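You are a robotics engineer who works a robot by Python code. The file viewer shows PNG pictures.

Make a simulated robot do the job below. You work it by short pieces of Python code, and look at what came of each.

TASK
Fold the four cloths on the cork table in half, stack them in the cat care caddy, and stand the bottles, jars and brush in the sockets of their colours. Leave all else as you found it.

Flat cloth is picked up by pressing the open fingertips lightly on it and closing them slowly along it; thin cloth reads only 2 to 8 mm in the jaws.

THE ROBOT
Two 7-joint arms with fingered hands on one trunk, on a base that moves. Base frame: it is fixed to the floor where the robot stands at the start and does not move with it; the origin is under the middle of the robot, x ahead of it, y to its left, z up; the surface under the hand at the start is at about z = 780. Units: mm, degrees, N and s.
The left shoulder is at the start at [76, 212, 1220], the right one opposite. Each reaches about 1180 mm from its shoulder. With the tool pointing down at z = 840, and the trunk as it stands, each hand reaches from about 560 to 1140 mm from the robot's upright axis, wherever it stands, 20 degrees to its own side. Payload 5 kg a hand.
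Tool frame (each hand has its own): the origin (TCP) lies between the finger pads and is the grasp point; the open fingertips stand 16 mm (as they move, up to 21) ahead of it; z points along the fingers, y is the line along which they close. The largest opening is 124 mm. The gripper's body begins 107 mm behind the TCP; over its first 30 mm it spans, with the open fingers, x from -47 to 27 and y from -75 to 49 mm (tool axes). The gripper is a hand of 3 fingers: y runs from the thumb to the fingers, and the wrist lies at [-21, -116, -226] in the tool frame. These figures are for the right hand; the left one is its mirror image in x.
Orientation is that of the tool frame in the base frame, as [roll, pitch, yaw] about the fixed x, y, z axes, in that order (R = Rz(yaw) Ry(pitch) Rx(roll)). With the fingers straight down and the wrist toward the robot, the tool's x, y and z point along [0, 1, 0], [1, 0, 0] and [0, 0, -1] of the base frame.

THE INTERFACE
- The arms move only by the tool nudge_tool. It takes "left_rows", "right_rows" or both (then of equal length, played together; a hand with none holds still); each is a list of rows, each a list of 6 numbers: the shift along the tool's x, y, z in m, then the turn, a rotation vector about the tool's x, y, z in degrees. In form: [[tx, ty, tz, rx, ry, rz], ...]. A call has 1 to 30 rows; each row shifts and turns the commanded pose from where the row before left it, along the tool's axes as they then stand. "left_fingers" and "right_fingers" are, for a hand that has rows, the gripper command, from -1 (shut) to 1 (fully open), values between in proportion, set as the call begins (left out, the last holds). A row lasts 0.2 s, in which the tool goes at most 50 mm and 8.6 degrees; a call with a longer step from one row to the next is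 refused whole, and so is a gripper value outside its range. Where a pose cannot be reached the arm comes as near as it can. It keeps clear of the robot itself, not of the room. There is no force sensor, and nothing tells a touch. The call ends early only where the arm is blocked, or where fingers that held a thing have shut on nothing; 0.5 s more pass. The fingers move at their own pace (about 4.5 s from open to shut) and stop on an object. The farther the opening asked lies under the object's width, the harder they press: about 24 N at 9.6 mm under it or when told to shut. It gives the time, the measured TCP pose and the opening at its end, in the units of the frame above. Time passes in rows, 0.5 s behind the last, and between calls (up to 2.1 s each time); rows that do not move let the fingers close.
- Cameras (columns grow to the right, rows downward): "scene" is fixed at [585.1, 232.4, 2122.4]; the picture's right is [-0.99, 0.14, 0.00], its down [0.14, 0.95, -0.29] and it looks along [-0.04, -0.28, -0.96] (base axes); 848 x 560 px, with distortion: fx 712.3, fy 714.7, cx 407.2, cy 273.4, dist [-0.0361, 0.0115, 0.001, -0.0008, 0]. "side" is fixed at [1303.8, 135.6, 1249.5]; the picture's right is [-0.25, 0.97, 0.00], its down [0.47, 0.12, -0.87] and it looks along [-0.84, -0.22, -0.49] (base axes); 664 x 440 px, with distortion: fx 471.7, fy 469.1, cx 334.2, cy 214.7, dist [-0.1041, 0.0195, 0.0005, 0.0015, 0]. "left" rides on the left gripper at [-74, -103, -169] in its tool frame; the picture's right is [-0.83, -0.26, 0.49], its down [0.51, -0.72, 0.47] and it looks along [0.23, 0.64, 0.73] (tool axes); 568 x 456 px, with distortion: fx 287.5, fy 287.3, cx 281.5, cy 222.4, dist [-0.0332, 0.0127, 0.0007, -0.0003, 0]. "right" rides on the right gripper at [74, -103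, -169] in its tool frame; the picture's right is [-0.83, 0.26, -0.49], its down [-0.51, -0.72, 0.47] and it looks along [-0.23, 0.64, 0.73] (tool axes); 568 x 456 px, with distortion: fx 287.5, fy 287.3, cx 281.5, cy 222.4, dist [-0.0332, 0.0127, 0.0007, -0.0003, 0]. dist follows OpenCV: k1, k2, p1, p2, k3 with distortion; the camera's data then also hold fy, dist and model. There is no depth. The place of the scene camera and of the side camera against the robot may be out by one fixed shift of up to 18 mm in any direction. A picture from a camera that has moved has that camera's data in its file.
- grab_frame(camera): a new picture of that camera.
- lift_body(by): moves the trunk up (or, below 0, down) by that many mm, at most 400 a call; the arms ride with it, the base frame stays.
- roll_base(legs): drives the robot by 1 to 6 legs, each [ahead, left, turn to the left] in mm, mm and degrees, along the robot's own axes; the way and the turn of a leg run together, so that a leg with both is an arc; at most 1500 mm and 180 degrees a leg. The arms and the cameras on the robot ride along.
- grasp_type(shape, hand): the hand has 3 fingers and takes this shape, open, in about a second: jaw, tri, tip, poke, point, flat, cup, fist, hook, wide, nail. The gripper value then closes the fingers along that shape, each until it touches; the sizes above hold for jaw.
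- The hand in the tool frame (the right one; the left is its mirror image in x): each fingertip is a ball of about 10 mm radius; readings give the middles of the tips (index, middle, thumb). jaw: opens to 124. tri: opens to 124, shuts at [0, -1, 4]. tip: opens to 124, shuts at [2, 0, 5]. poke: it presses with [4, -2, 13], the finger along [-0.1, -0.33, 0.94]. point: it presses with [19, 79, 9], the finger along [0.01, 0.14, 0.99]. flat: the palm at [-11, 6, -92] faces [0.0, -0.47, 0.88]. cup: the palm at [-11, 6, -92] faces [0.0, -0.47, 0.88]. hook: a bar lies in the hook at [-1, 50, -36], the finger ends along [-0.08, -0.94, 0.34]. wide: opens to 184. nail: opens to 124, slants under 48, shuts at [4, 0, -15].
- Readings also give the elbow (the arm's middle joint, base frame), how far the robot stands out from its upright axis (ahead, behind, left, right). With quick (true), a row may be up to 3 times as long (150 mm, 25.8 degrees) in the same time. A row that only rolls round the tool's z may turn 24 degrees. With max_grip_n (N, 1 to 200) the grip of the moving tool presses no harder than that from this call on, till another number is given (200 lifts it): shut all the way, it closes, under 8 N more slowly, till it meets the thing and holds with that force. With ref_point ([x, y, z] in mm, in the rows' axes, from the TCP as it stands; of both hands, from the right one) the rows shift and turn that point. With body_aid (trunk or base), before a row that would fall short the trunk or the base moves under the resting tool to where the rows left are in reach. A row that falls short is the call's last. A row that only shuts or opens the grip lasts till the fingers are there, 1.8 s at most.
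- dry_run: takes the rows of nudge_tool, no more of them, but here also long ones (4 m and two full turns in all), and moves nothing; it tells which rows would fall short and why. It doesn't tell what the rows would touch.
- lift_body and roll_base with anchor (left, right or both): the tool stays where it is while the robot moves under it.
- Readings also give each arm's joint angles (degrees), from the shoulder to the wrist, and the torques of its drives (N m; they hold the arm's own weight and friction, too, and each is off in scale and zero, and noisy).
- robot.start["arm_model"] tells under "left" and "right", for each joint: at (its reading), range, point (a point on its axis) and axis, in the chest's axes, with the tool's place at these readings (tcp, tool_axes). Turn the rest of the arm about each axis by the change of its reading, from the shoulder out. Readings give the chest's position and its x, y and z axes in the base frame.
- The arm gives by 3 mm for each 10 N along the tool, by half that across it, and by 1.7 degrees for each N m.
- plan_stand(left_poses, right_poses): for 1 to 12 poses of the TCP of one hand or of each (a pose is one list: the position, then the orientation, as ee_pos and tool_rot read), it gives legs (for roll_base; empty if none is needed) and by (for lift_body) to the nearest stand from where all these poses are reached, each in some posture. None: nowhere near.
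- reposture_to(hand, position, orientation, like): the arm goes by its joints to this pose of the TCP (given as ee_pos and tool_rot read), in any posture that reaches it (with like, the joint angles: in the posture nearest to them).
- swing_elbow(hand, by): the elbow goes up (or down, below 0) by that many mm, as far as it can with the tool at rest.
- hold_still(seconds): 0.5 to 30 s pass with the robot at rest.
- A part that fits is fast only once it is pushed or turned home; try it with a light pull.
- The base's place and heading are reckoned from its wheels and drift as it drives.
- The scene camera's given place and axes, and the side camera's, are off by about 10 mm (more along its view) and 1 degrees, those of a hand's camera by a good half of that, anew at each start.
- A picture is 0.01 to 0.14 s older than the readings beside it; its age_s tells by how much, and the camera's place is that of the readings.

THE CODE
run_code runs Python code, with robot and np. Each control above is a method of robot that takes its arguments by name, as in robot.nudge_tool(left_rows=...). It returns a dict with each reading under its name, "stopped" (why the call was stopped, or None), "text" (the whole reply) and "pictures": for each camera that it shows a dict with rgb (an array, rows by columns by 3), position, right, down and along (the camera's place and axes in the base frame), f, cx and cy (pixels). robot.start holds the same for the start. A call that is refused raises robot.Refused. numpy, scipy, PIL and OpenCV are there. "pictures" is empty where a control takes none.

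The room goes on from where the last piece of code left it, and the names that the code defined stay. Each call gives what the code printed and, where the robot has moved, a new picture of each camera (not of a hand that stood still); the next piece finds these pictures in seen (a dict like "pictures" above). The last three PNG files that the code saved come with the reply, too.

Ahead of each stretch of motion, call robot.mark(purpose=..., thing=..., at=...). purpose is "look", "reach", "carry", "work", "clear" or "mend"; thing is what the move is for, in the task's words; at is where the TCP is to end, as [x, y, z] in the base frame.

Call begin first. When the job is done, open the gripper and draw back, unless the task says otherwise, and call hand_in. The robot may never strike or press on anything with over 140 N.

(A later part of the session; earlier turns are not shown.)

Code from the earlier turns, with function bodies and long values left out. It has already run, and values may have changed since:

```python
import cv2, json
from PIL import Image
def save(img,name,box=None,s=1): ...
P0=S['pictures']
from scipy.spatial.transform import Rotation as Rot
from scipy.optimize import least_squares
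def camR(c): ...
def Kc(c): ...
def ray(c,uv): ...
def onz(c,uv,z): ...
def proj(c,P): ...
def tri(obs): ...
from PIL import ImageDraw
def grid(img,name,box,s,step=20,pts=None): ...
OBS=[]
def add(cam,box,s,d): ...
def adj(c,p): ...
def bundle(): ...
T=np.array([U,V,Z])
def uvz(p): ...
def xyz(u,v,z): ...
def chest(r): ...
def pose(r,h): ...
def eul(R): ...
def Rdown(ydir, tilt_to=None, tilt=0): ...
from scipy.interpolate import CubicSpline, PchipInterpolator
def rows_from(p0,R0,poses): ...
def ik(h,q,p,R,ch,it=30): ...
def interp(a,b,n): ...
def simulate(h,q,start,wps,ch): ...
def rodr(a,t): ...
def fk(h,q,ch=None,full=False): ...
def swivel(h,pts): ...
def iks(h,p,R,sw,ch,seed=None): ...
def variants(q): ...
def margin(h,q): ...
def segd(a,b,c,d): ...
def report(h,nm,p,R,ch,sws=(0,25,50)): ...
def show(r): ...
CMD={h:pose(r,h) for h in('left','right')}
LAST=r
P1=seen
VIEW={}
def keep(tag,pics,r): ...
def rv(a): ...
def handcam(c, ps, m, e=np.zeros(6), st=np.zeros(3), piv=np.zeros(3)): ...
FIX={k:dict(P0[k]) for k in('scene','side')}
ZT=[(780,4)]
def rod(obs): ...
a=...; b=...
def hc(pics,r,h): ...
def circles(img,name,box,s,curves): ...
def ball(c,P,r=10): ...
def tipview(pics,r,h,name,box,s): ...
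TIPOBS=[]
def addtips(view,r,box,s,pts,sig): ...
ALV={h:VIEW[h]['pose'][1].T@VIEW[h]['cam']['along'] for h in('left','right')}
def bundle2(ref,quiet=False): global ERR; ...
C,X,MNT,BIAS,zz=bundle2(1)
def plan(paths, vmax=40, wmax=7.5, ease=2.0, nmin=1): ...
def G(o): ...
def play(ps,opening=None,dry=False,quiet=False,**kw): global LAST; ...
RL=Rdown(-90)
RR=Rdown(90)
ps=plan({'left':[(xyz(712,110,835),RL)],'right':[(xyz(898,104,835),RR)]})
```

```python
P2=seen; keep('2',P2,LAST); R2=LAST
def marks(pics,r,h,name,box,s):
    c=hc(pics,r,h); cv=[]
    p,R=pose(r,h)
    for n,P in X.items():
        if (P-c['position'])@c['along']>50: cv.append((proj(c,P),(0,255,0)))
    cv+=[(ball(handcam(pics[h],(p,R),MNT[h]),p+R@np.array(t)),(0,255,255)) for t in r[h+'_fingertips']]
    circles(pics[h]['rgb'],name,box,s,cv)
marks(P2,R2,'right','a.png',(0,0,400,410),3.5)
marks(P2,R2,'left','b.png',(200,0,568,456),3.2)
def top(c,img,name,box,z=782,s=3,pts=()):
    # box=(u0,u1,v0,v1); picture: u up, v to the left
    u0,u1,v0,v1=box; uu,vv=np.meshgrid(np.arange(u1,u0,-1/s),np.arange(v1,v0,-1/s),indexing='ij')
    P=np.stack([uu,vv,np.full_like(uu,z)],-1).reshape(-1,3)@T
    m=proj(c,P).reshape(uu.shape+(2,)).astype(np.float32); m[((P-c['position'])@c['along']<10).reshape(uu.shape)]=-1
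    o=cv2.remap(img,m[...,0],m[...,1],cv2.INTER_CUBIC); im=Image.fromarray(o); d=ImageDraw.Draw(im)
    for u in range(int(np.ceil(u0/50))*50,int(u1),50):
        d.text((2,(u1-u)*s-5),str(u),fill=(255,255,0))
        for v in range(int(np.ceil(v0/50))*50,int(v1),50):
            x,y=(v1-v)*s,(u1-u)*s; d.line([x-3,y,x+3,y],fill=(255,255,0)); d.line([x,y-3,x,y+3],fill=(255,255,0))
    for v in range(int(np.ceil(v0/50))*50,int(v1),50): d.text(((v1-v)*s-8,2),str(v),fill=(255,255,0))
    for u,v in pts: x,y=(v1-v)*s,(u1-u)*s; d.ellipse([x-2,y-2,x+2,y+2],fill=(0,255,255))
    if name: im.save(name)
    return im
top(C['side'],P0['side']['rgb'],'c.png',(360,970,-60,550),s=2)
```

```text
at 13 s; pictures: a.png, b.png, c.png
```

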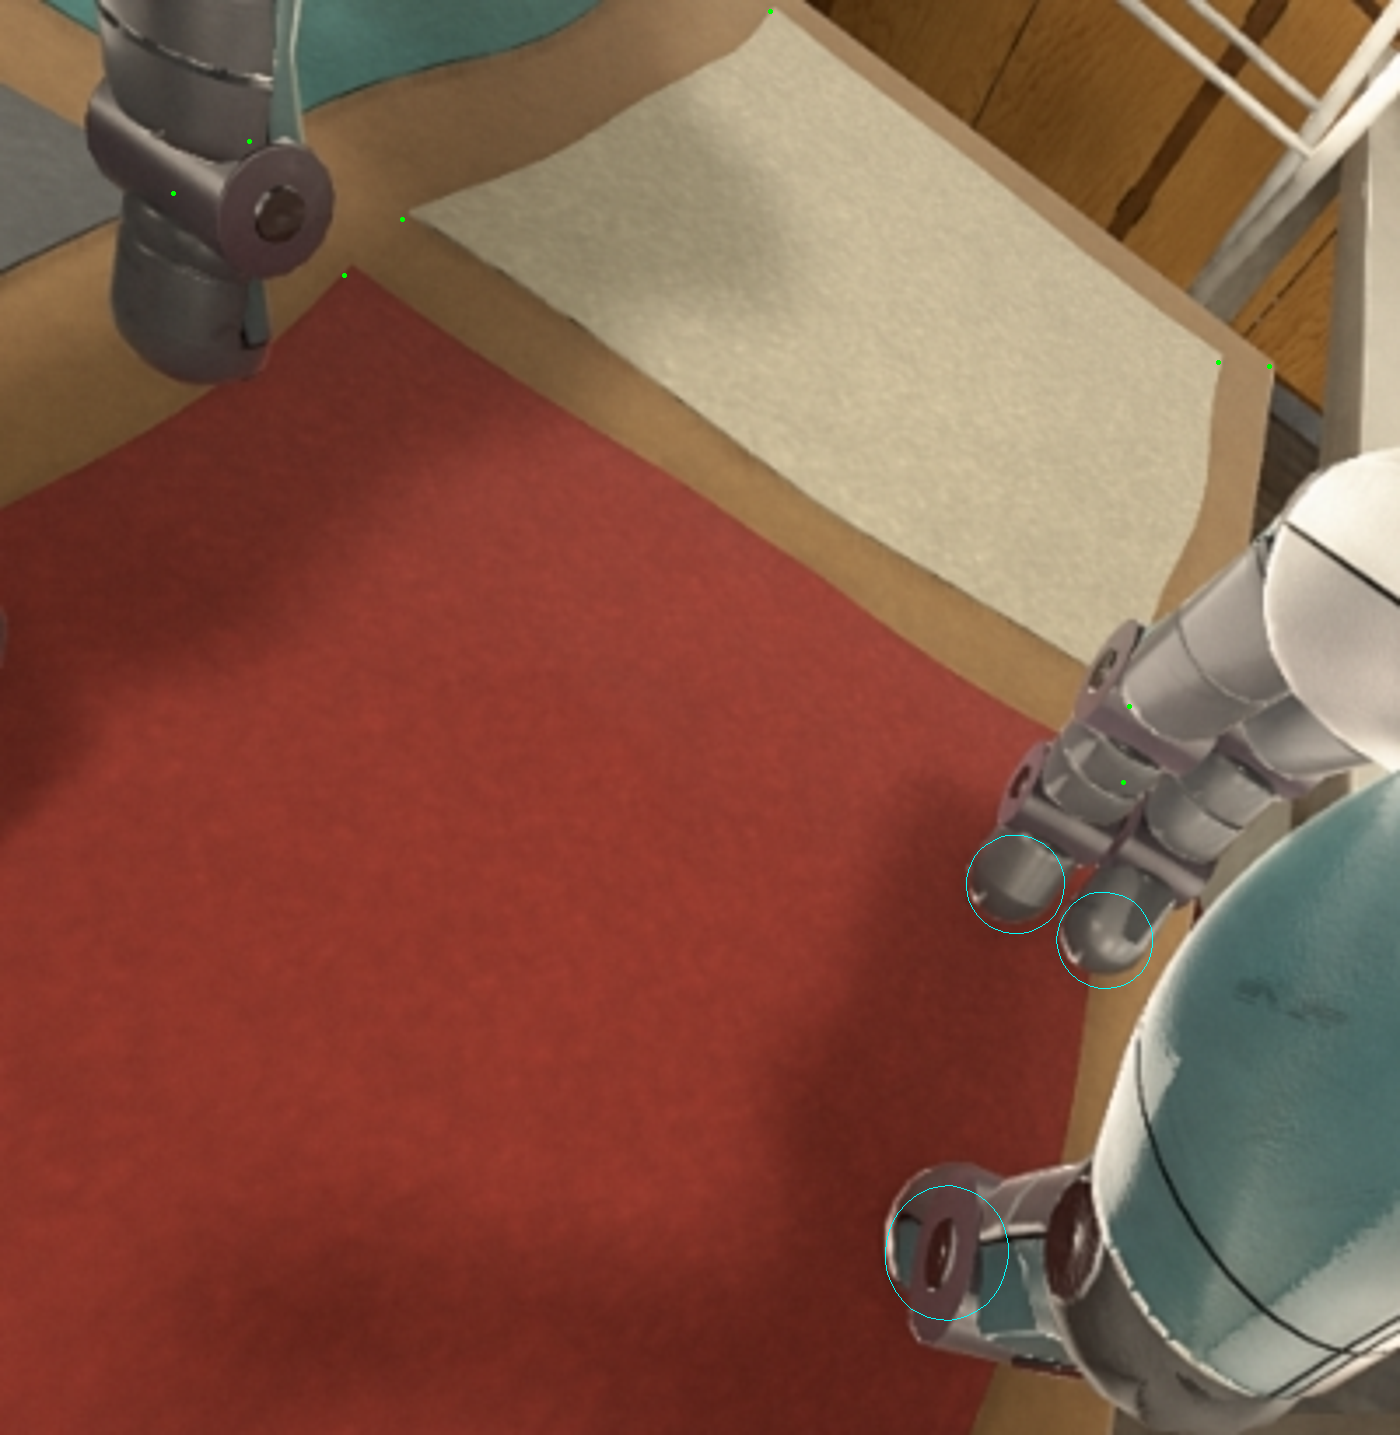

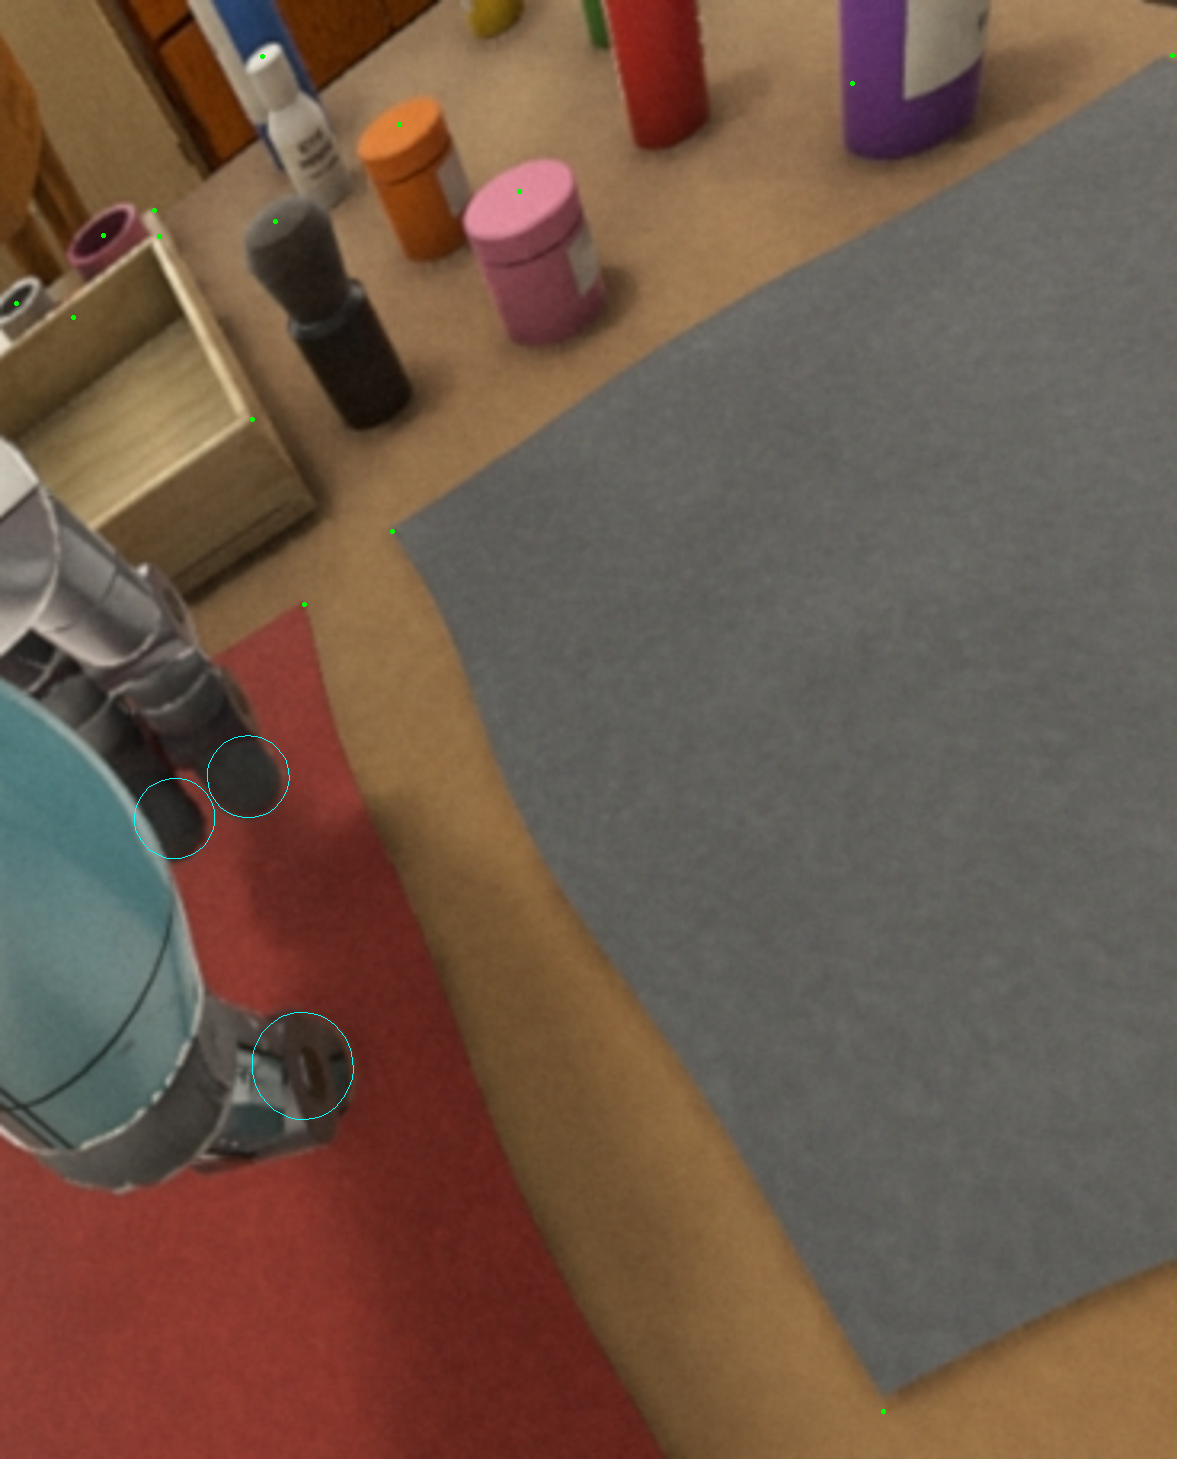

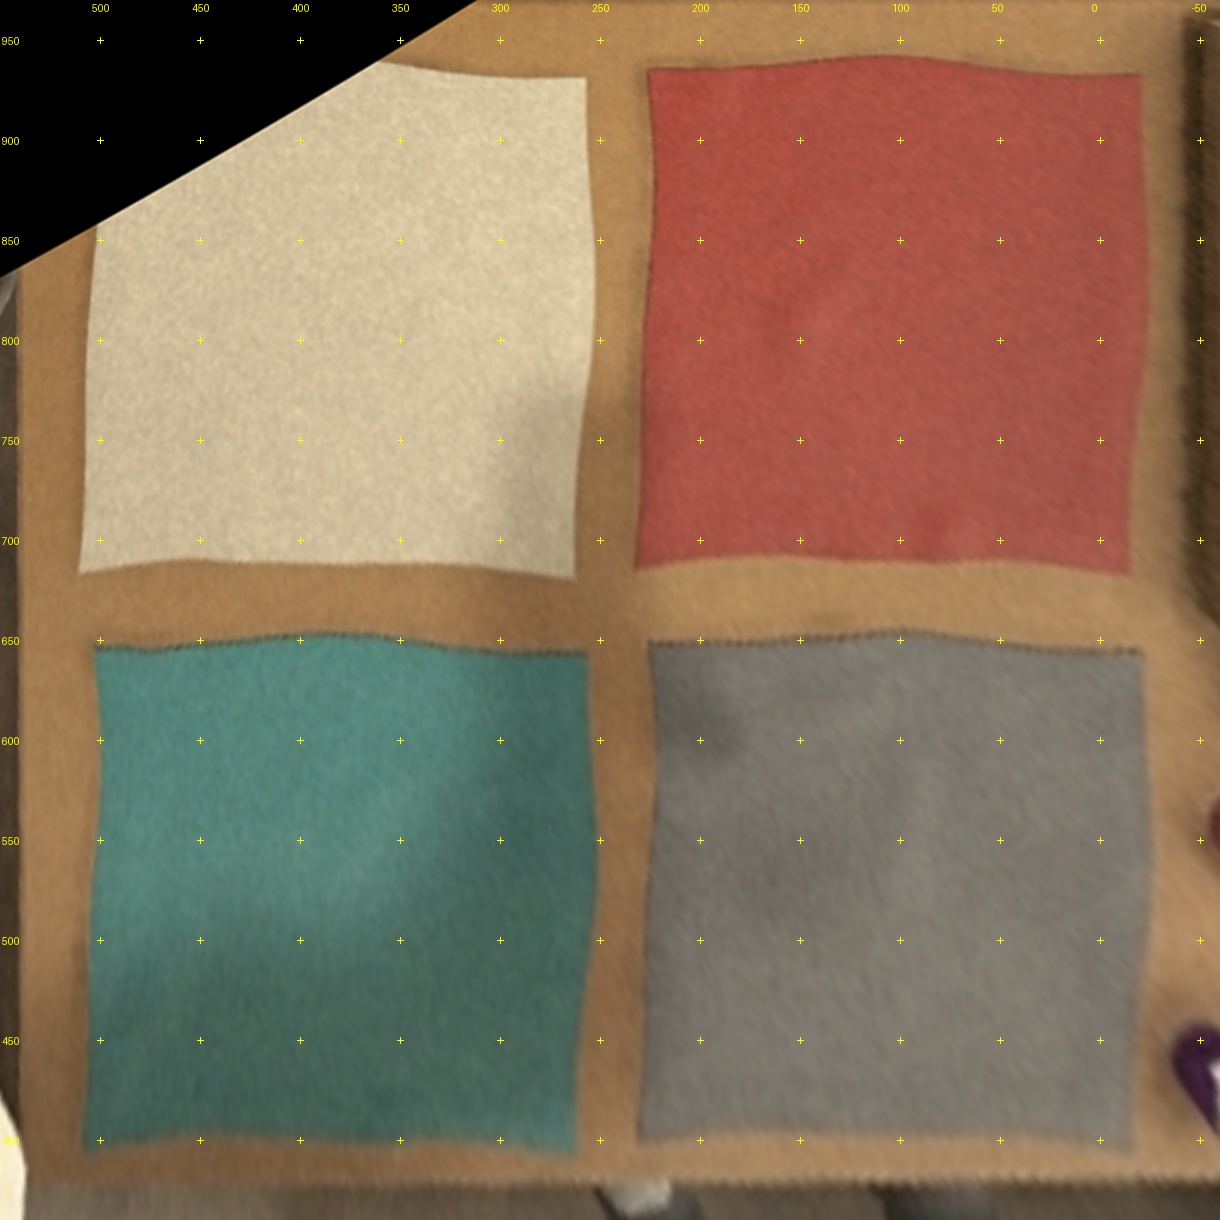

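```python
add('right2',(0,0),3.5,dict(K_creamNL=(773,9),K_creamNR=(408,212),K_creamFL=(1224,358),K_redNL=(351,264),T_FL=(1274,363)))
add('left2',(200,0),3.2,dict(K_grayFR=(391,531),K_grayFL=(886,1395),K_redNR=(304,600),K_grayNR=(1172,57),rimNL=(252,418),rimNR=(156,235),c_pink=(520,198),c_orange=(400,130),c_white=(264,58),s_pink=(104,237)))
addtips('right2',R2,(0,0),3.5,[(1014,875),(1104,926),(950,1232)],[1,1,2.5])
addtips('left2',R2,(200,0),3.2,[(243,777),(165,818),(298,1060)],[1,1,2.5])
C,X,MNT,BIAS,zz=bundle2(1)
for n in X:
    if n[0] in'Kr': print(n,uvz(X[n]))
```

```text
z [780.6 808.4 829.7] rms 0.24 max 0.87 ('scene', 'rimNR') tips [-0.5 -0.2 -0.9  0.2 -1.3 -0.3 -0.5 -2.3  0.2 -0.4  0.3 -1.8  0.3  0.7  0.   2.1 -0.3  1.1  0.4 -0.3  1.9 -0.1  0.   0.5]
mount [[3.35, 2.81, 2.6, 0.02, -0.56, 0.27], [-2.12, 19.23, 15.65, 0.41, -0.13, 0.31]] bias [[-1.4, 0.8, 0.9], [0.9, -1.1, -0.6]] stand [[0.45, -2.17, 0.34], [-0.0, 0.0, -0.0]]
left true-told [-2.1  0.5  1. ] [0.06, -0.01, -0.05]
right true-told [ 1.7 -0.8  2.4] [-0.29, -0.09, 0.0]
left1 true-told [-2.5  1.9  1.3] [0.01, 0.04, 0.17]
right1 true-told [ 1.1 -1.4 -2. ] [-0.24, 0.14, -0.15]
left2 true-told [-0.4  0.7  1.1] [-0.02, 0.15, -0.11]
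right2 true-told [ 0.6 -1.8 -2.6] [0.07, 0.12, 0.07]
K_creamFL [933.3 504.9 782.1]
K_creamFR [930.7 257.7 782.5]
K_creamNL [683.1 510.8 782. ]
K_creamNR [680.6 263.3 782. ]
K_grayFL [647.4 224.4 782.4]
K_grayFR [644.6 -21.6 782.1]
K_grayNL [398.7 230.8 781.8]
K_grayNR [394.7 -15.1 782.3]
K_redFL [935.  227.1 782.5]
K_redFR [932.1 -19.5 781.8]
K_redNL [685.3 232.8 782.6]
K_redNR [682.1 -14.3 782.4]
K_tealFL [645.3 503.2 782.1]
K_tealFR [643.3 256.7 782. ]
K_tealNL [394.9 508.3 782.1]
K_tealNR [394.4 262.3 781.3]
rimFL [960.4 -50.  829.4]
rimFR [ 961.2 -210.9  829.3]
rimNL [663.9 -51.3 829.9]
rimNR [ 664.7 -211.3  830.1]
at 13 s; pictures: none, as the robot has not moved
```

```python
def info(r,hs=('left','right')):
    for h in hs:
        p,R=pose(r,h); print(' ',h,'cmd z %.1f'%CMD[h][0][2],'dev',uvz(p-CMD[h][0]),'rot',np.degrees(Rot.from_matrix(CMD[h][1].T@R).as_rotvec()),'op',r[h+'_opening'],r[h+'_fingertips'],r[h+'_joint torques'])
def shift(d,n=1,**kw):
    return play({h:[(CMD[h][0]+xyz(*d[h])*(i+1)/n,CMD[h][1]) for i in range(n)] for h in d},quiet=True,**kw)
robot.mark(purpose='reach',thing='red cloth',at=xyz(716,106,795).tolist())
r=play(plan({'left':[(xyz(716,105.8,798),RL)],'right':[(xyz(908,104,801.5),RR)]},vmax=14),quiet=True); info(r)
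r=shift({'left':(0,0,-2.5),'right':(0,0,-2.5)}); info(r)
```

```text
left cmd z 798.0 dev [ 0.9 -0.9 -0.1] rot [-0.3  0.1 -0.2] op 49.4 [[-7.5, 33.7, 5.2], [14.5, 34.1, 5.2], [0.6, -36.2, 4.6]] [25.83, -7.14, 20.96, 5.34, 0.74, 0.62, 0.76]
  right cmd z 801.5 dev [-0.6  0.2  0.4] rot [-0.1 -0.   0.2] op 49.0 [[8.0, 34.0, 4.2], [-15.2, 33.6, 4.8], [0.2, -36.4, 4.7]] [38.54, -0.59, 15.4, 0.25, 0.61, 0.68, 0.19]
  left cmd z 795.5 dev [ 1.1 -1.   1.1] rot [-0.3  0.1 -0.2] op 49.4 [[-7.5, 33.7, 5.2], [14.5, 34.1, 5.2], [0.6, -36.2, 4.6]] [25.6, -6.17, 20.36, 5.61, 0.79, 0.41, 0.7]
  right cmd z 799.0 dev [-0.3  0.6  0.6] rot [-0.1 -0.   0.2] op 49.0 [[8.0, 34.0, 4.2], [-15.2, 33.6, 4.8], [0.2, -36.4, 4.7]] [38.4, -0.84, 15.72, 0.22, 0.67, 0.69, 0.18]
at 15 s; pictures: scene, right, left, side
```

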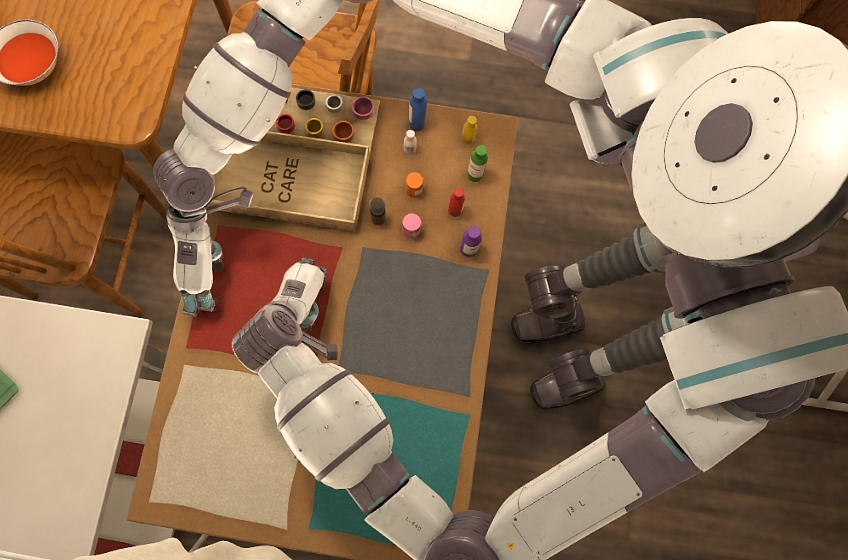

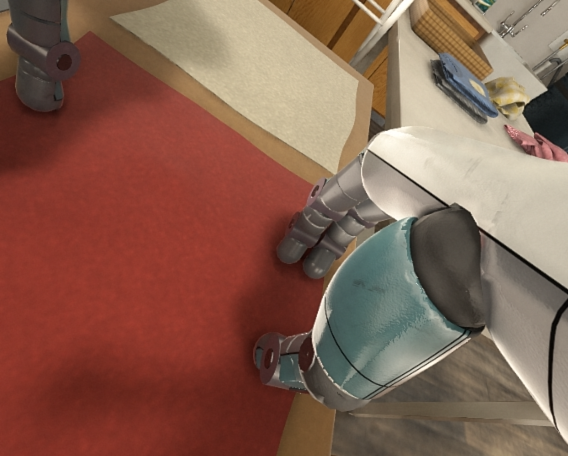

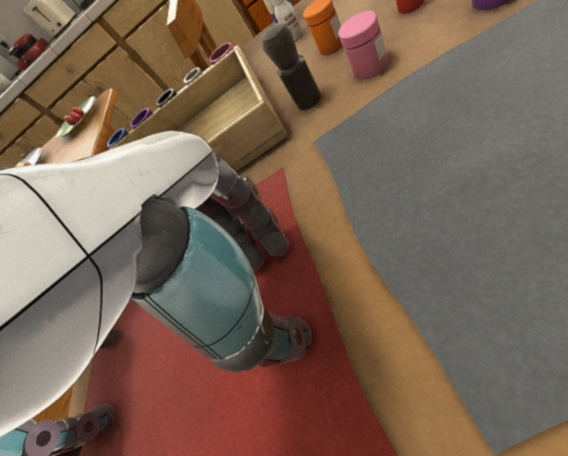

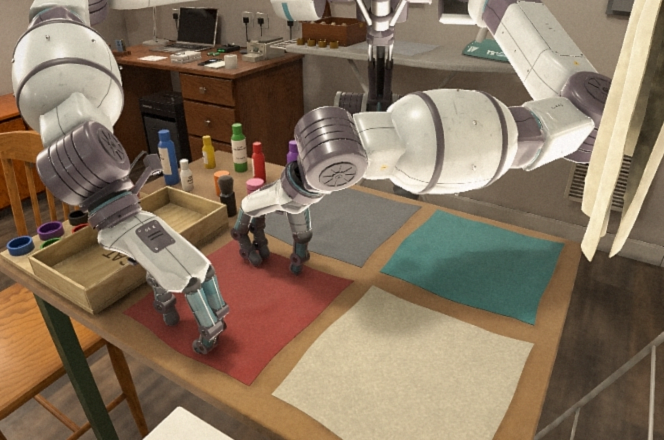

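```python
r=shift({'left':(0,0,-2),'right':(0,0,-3.5)}); info(r)
```

```text
left cmd z 793.5 dev [ 0.9 -1.   2.9] rot [-0.3  0.2 -0.3] op 49.4 [[-7.5, 33.7, 5.2], [14.5, 34.1, 5.2], [0.6, -36.2, 4.6]] [23.06, -6.48, 18.04, 5.69, 0.51, 0.36, 0.71]
  right cmd z 795.5 dev [-0.4  0.7  3.6] rot [-0.2 -0.1  0.3] op 49.0 [[8.0, 34.0, 4.2], [-15.2, 33.6, 4.8], [0.2, -36.4, 4.7]] [35.31, -1.58, 13.27, 0.68, 0.32, 0.52, 0.1]
at 15 s; pictures: scene, side
```

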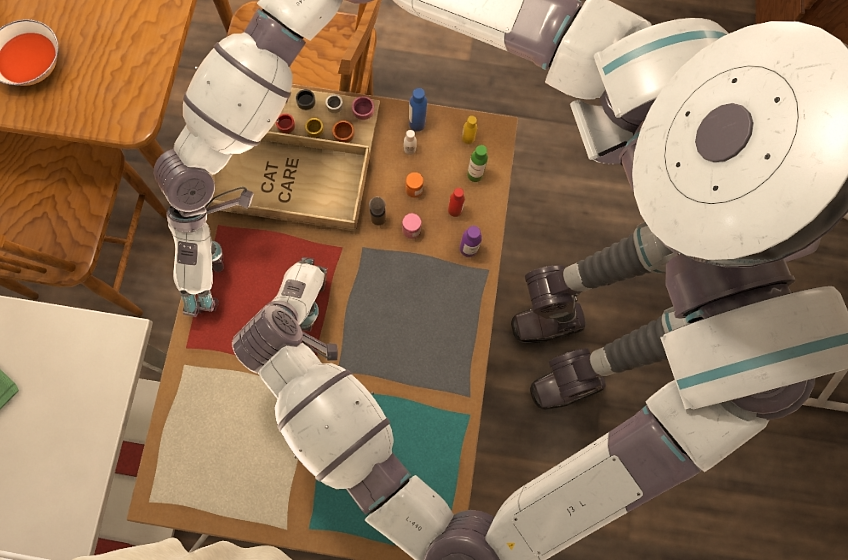

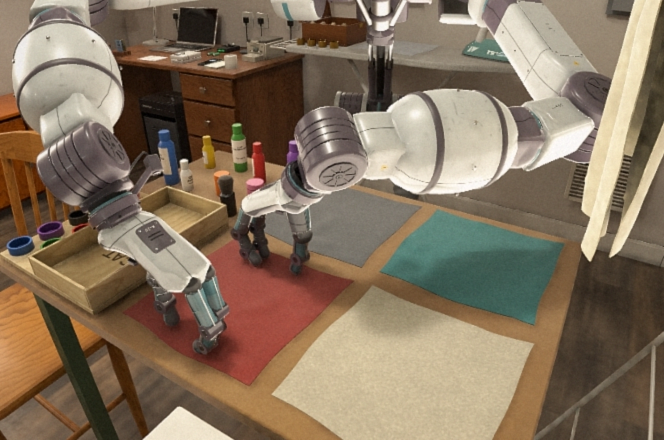

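```python
robot.mark(purpose='work',thing='red cloth',at=xyz(716,106,796).tolist())
r=shift({'left':(0,0,0),'right':(0,0,0)},n=9,opening=0); info(r)
pic=lambda k:robot.grab_frame(camera=k)['pictures'][k]
a=pic('right');b=pic('left');c=pic('side')
save(a['rgb'],'a.png',(0,60,400,456),2.5);save(b['rgb'],'b.png',(150,130,450,456),2.5);save(c['rgb'],'c.png',(110,200,380,400),4)
```

```text
t 19.9 stopped stopped in row 6 (right hand): the held thing left the tool; the commanded pose is now the measured one base [74.5, -57.1, 6.2] chest [130.1, -48.2, 1230.8]
  left [717.3 105.3 798.1] dev [ 1.3 -0.5  4.6] [-0.2  0.2 -0.2] open 1.5 q [91, 22, -76, 91, 93, -69, -53] elb [ 386.  493. 1016.]
  right [908.4 104.3 798.2] dev [0.4 0.3 2.7] [-0.1 -0.   0.3] open 0.0 q [119, 44, -116, 82, 126, -36, -51] elb [ 696. -338. 1210.]
t: 19.9
left_ee_pos: [716.7, -109.0, 798.1]
left_tool_rot: [179.8, -0.2, -16.8]
left_opening: 1.5
left_shape: jaw
left_fingertips: [[-8.4, 18.1, 3.2], [15.3, 2.6, 5.4], [-2.9, -1.2, 0.7]]
left_joint angles: [90.6, 22.5, -75.8, 91.2, 93.2, -68.7, -52.9]
left_joint torques: [25.01, -6.88, 19.97, 5.49, 0.94, 0.27, 0.75]
left_elbow: [513.1, 358.2, 1016.2]
right_ee_pos: [899.2, -165.8, 798.2]
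right_tool_rot: [179.9, 0.0, 162.7]
right_opening: 0.0
right_shape: jaw
right_fingertips: [[10.9, 1.4, 3.1], [-14.7, 1.8, 2.5], [-2.5, -6.9, 0.8]]
right_joint angles: [119.4, 44.3, -116.4, 82.0, 125.9, -35.5, -51.3]
right_joint torques: [37.23, -1.5, 14.82, 0.81, 0.77, 0.36, 0.15]
right_elbow: [566.8, -527.0, 1209.9]
left joints allow a turn about the tool's z of: [140.0, -140.0]
right joints allow a turn about the tool's z of: [20.0, -140.0]
trunk travel left (down, up): [-416.0, 147.0]
robot x, y, heading: [74.5, -57.1, 6.2]
stands out: [860.0, 260.0, 450.0, 620.0]
chest position: [130.1, -48.2, 1230.8]
chest axes: [[0.8733, 0.0936, -0.478], [-0.1065, 0.9943, 0.0001], [0.4753, 0.0509, 0.8783]]
stopped in row 6 (right hand): the held thing left the tool; the commanded pose is now the measured one
Traceback (most recent call last):
  File "code21", line 2, in <module>
    r=shift({'left':(0,0,0),'right':(0,0,0)},n=9,opening=0); info(r)
  File "code19", line 6, in shift
    return play({h:[(CMD[h][0]+xyz(*d[h])*(i+1)/n,CMD[h][1]) for i in range(n)] for h in d},quiet=True,**kw)
  File "code16", line 37, in play
    raise RuntimeError('stopped: %s'%r['stopped'])
RuntimeError: stopped: stopped in row 6 (right hand): the held thing left the tool; the commanded pose is now the measured one
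at 20 s; pictures: scene, right, left, side
```

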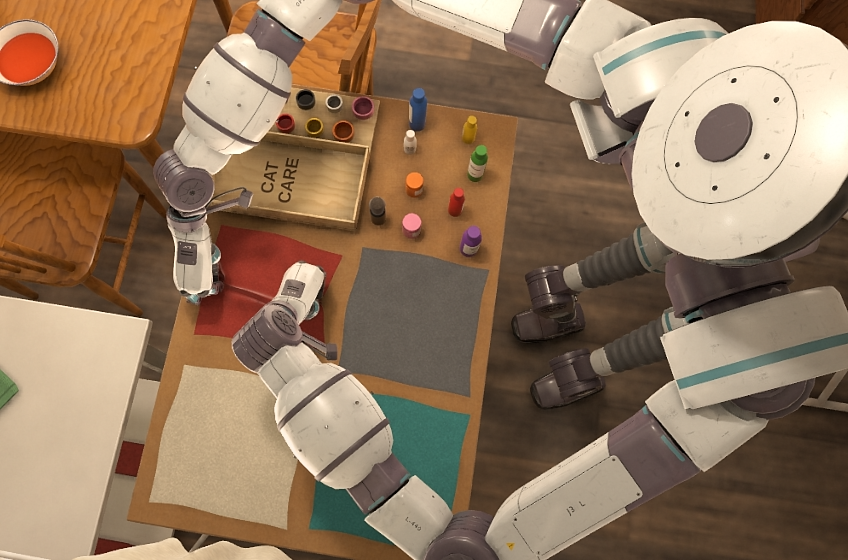

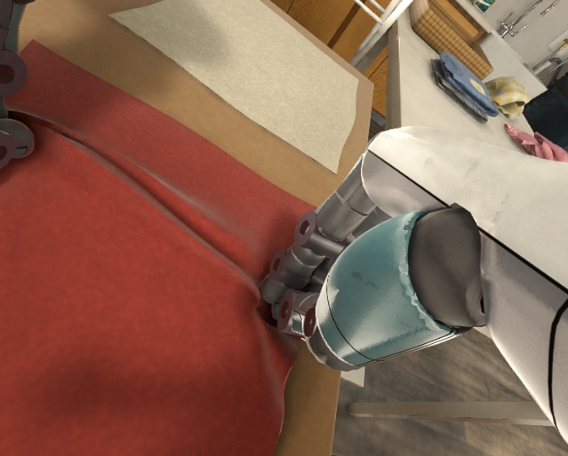

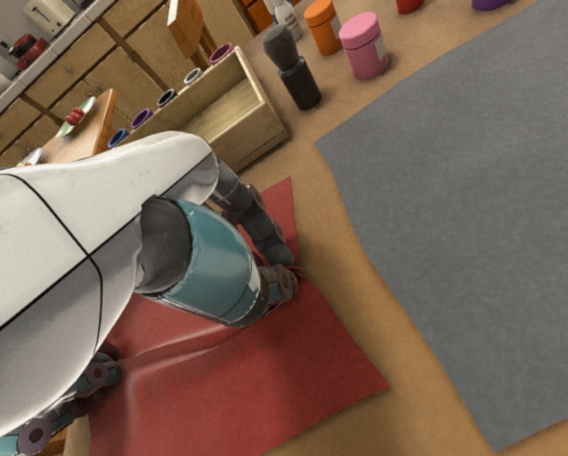

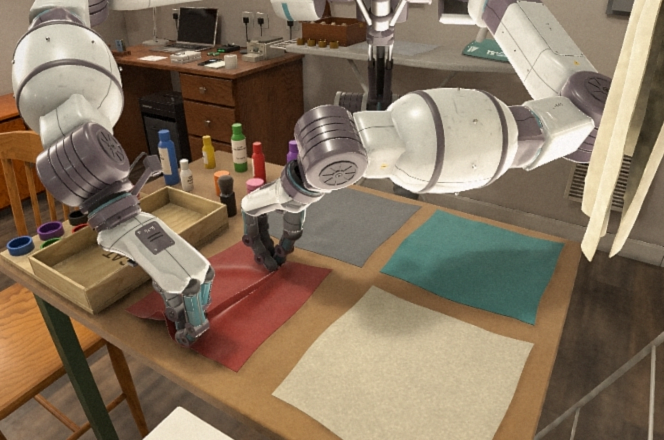

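```python
pic=lambda k:robot.grab_frame(camera=k)['pictures'][k]
a=seen['right'];b=seen['left'];c=seen['side']
save(a['rgb'],'a.png',(0,60,400,456),3);save(b['rgb'],'b.png',(60,150,420,456),3.5);save(c['rgb'],'c.png',(110,200,380,400),5)
```

```text
at 20 s; pictures: a.png, b.png, c.png
```

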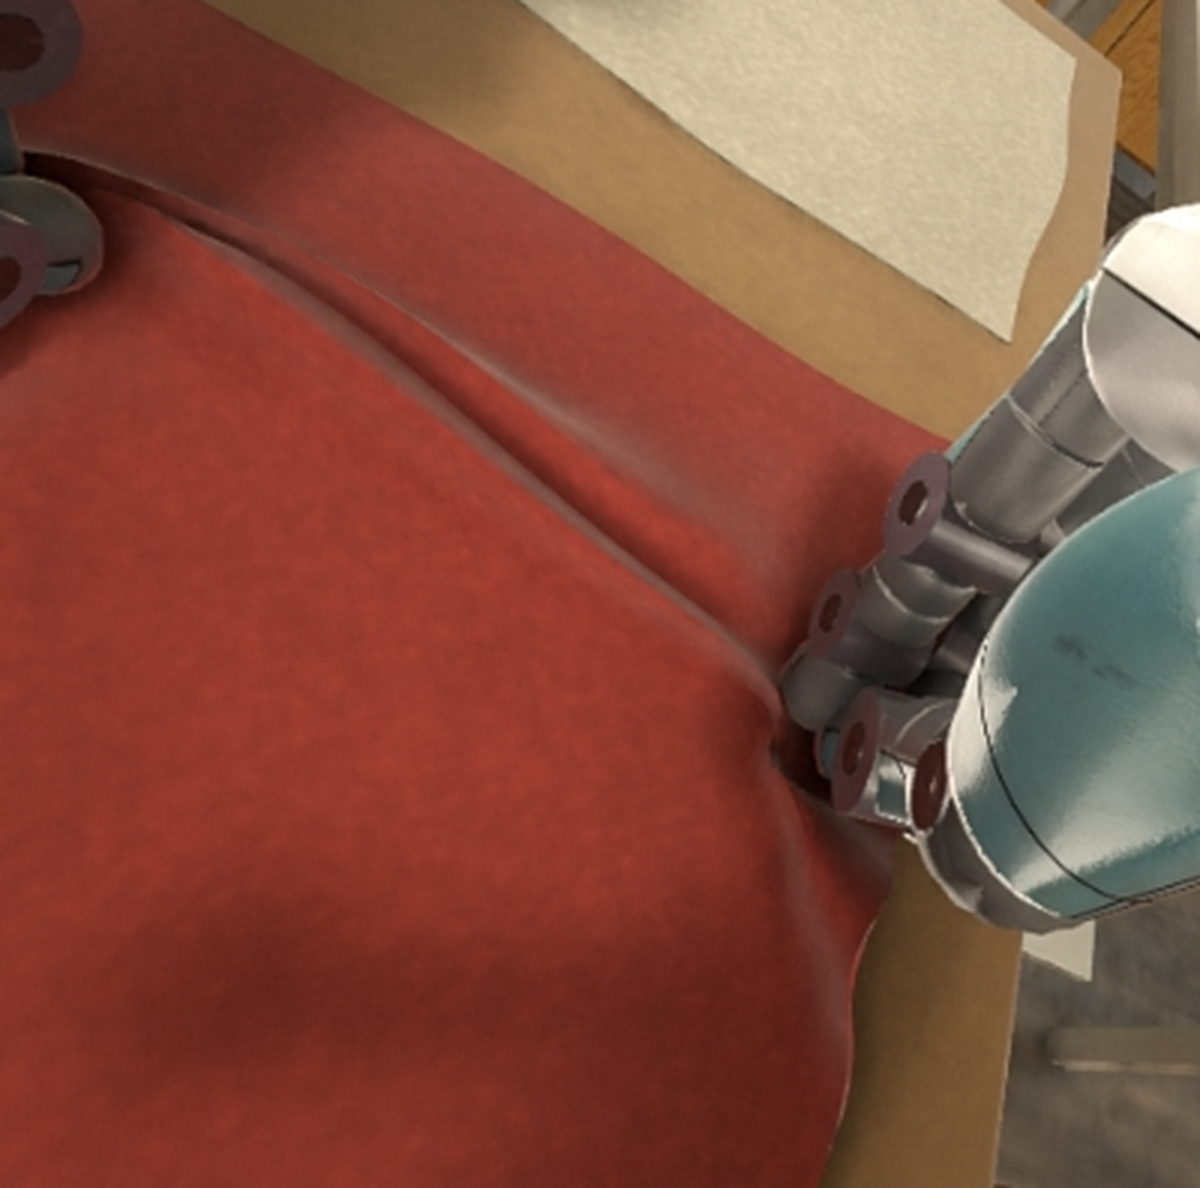

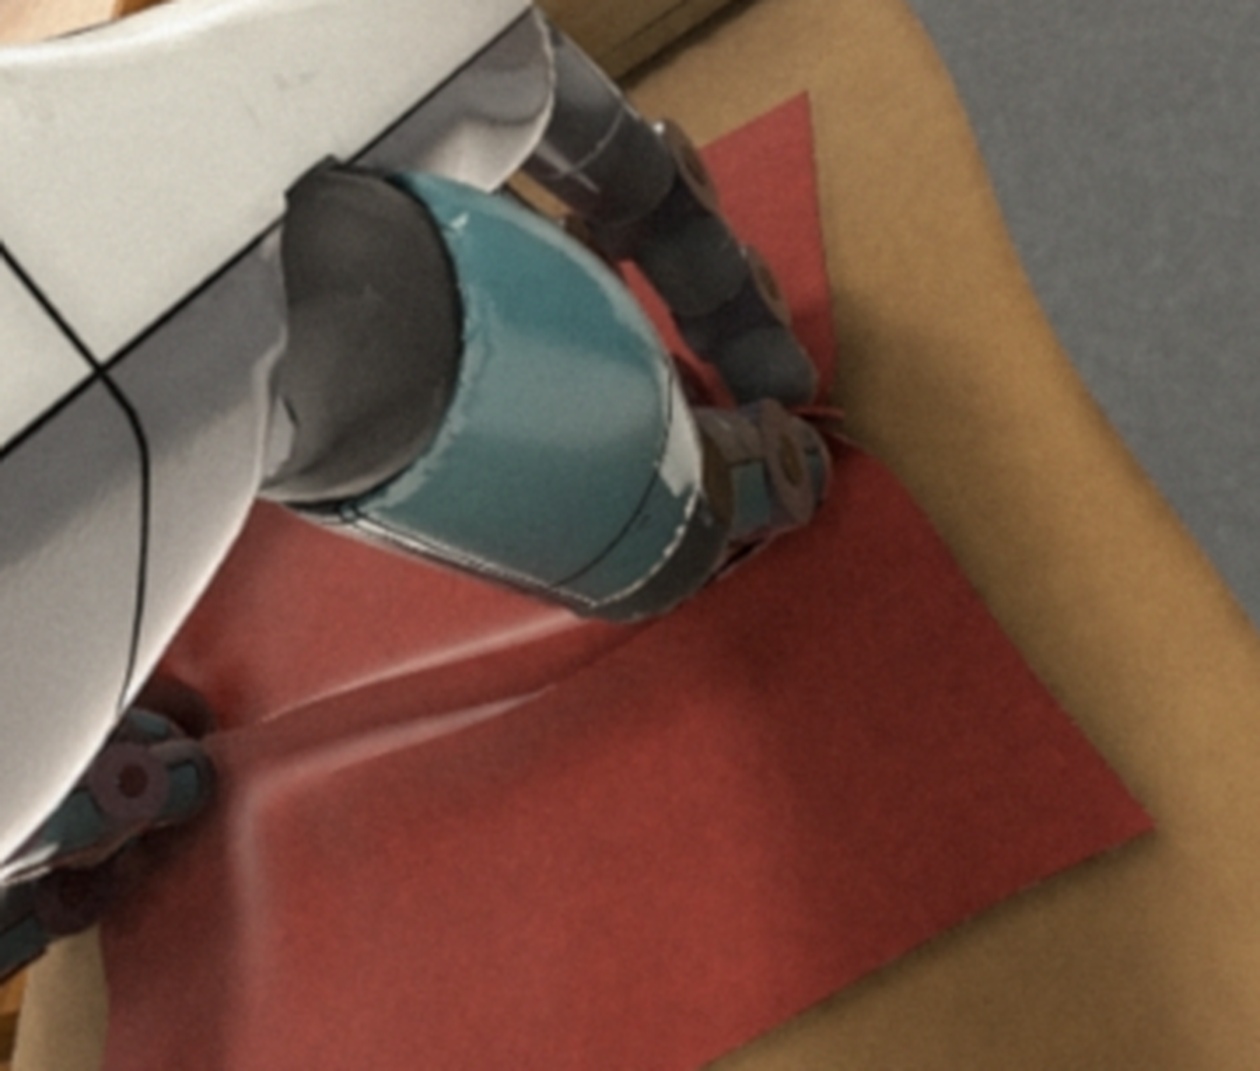

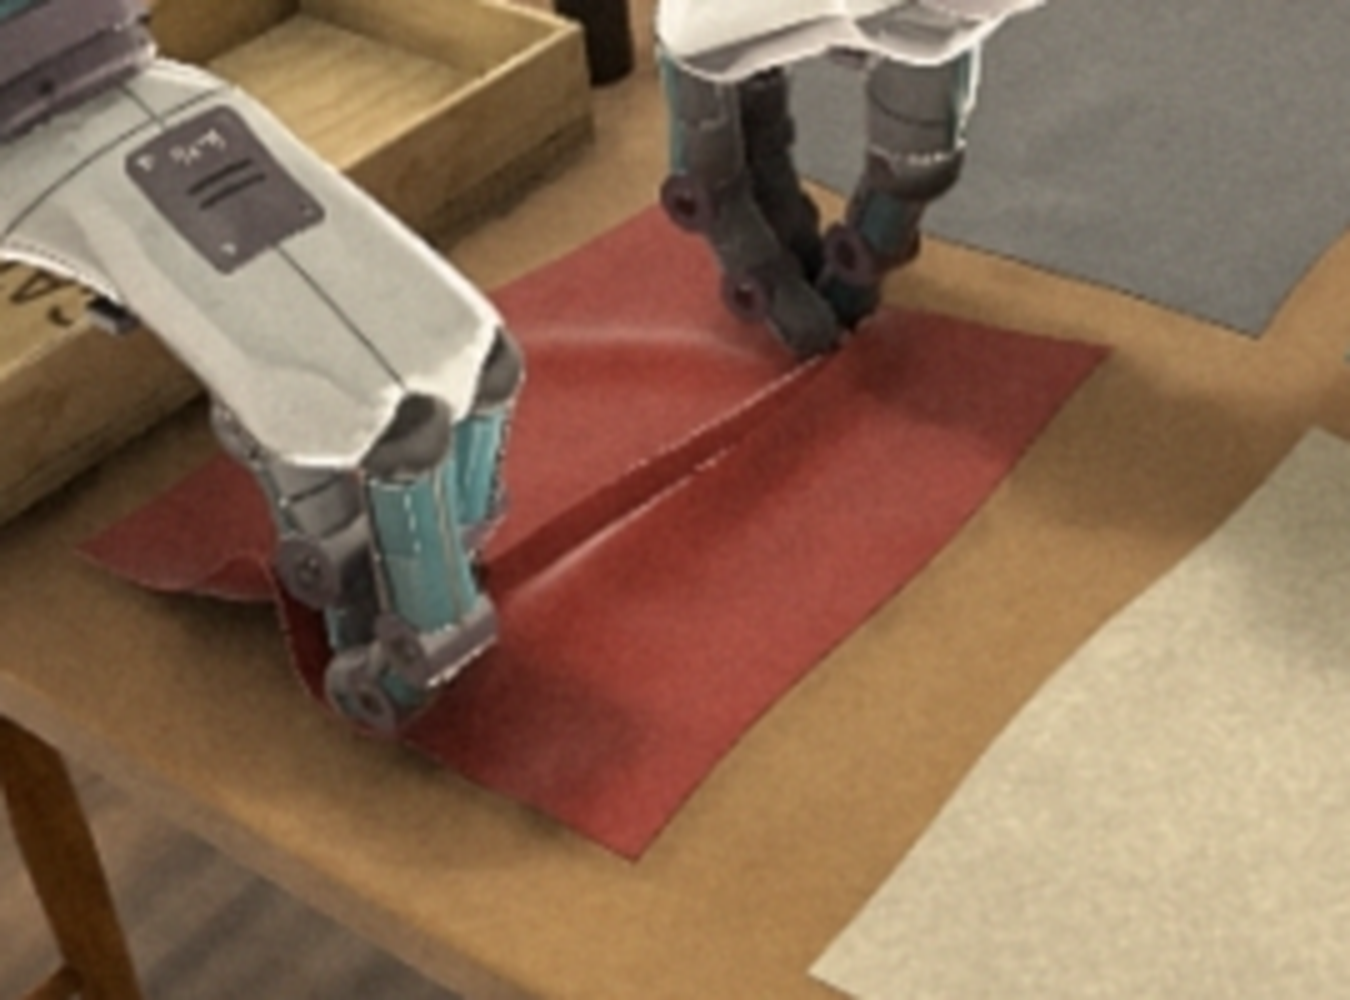

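```python
sc=C['scene'];sd=C['side']
a=top(sd,seen['side']['rgb'],None,(660,970,-60,260),s=2.2)
b=top(hc(seen,LAST,'right'),seen['right']['rgb'],None,(660,970,-60,260),s=2.2)
c=top(sc,seen['scene']['rgb'],None,(660,970,-60,260),s=2.2)
d=top(hc(seen,LAST,'left'),seen['left']['rgb'],None,(660,970,-60,260),s=2.2)
def tile(ims,name,nc=2):
    w=max(i.width for i in ims);h=max(i.height for i in ims);o=Image.new('RGB',(w*nc,h*((len(ims)+nc-1)//nc)))
    for k,i in enumerate(ims): o.paste(i,(w*(k%nc),h*(k//nc)))
    o.save(name)
tile([a,b,c,d],'a.png')
for nm,uv in dict(FR=(125.4,310),FL=(237,371.5),NL=(332,269),crest=(162,311),dip=(146,318)).items(): print(nm,uvz(onz(sd,uv,782)))
print(uvz(tri([(sd,(162,311)),(hc(seen,LAST,'right'),(290,369))])))
```

```text
FR [926.6 -20.5 782. ]
FL [926. 199. 782.]
NL [677.2 187.  782. ]
crest [898.   28.2 782. ]
dip [921.3  20.1 782. ]
[915.6  58.3 809.2]
at 20 s; pictures: a.png
```

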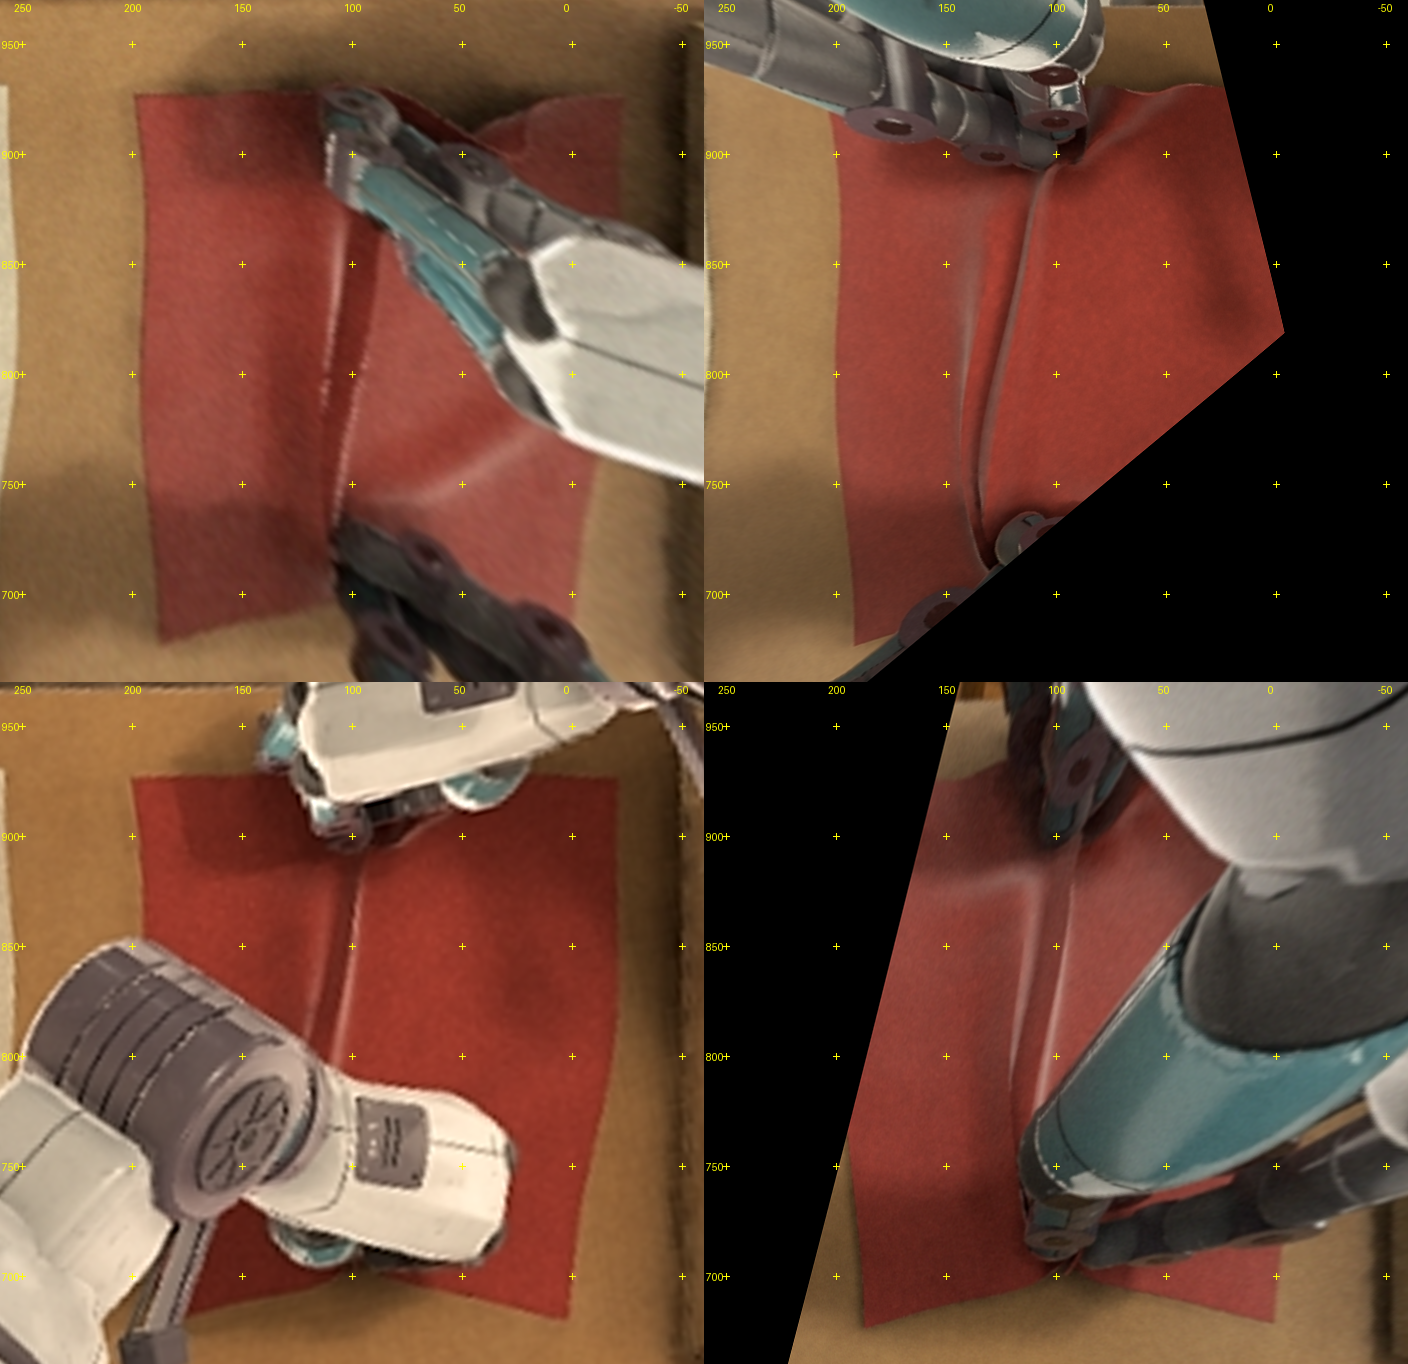

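```python
robot.mark(purpose='mend',thing='red cloth',at=xyz(908,104,798).tolist())
CMD['right']=(xyz(908,104,797),RR)
CMD['right']=pose(LAST,'right')
r=play({'right':[(xyz(908,104,797.5),RR)]*8},opening=52,quiet=True); info(r)
def grab(ks=('scene','side','left','right')): return {k:pic(k) for k in ks}
g=grab()
save(g['right']['rgb'],'a.png',(0,60,400,456),2.5);save(g['side']['rgb'],'c.png',(110,200,380,400),4)
top(sc,g['scene']['rgb'],'b.png',(660,970,-60,260),s=2.2)
```

```text
left cmd z 798.1 dev [0.3 0.3 0. ] rot [0. 0. 0.] op 1.1 [[-8.4, 18.1, 3.2], [15.3, 2.6, 5.4], [-4.5, 0.1, 0.7]] [25.31, -5.92, 19.83, 5.38, 0.8, 0.48, 0.71]
  right cmd z 797.5 dev [-0.   0.6  1.1] rot [-0.2 -0.1  0.2] op 37.6 [[8.1, 31.5, 5.2], [-15.1, 29.7, 4.3], [0.8, -17.7, 2.4]] [36.63, 0.58, 13.72, 0.48, 0.47, 0.21, 0.07]
at 22 s; pictures: scene, right, side, a.png, c.png, b.png
```

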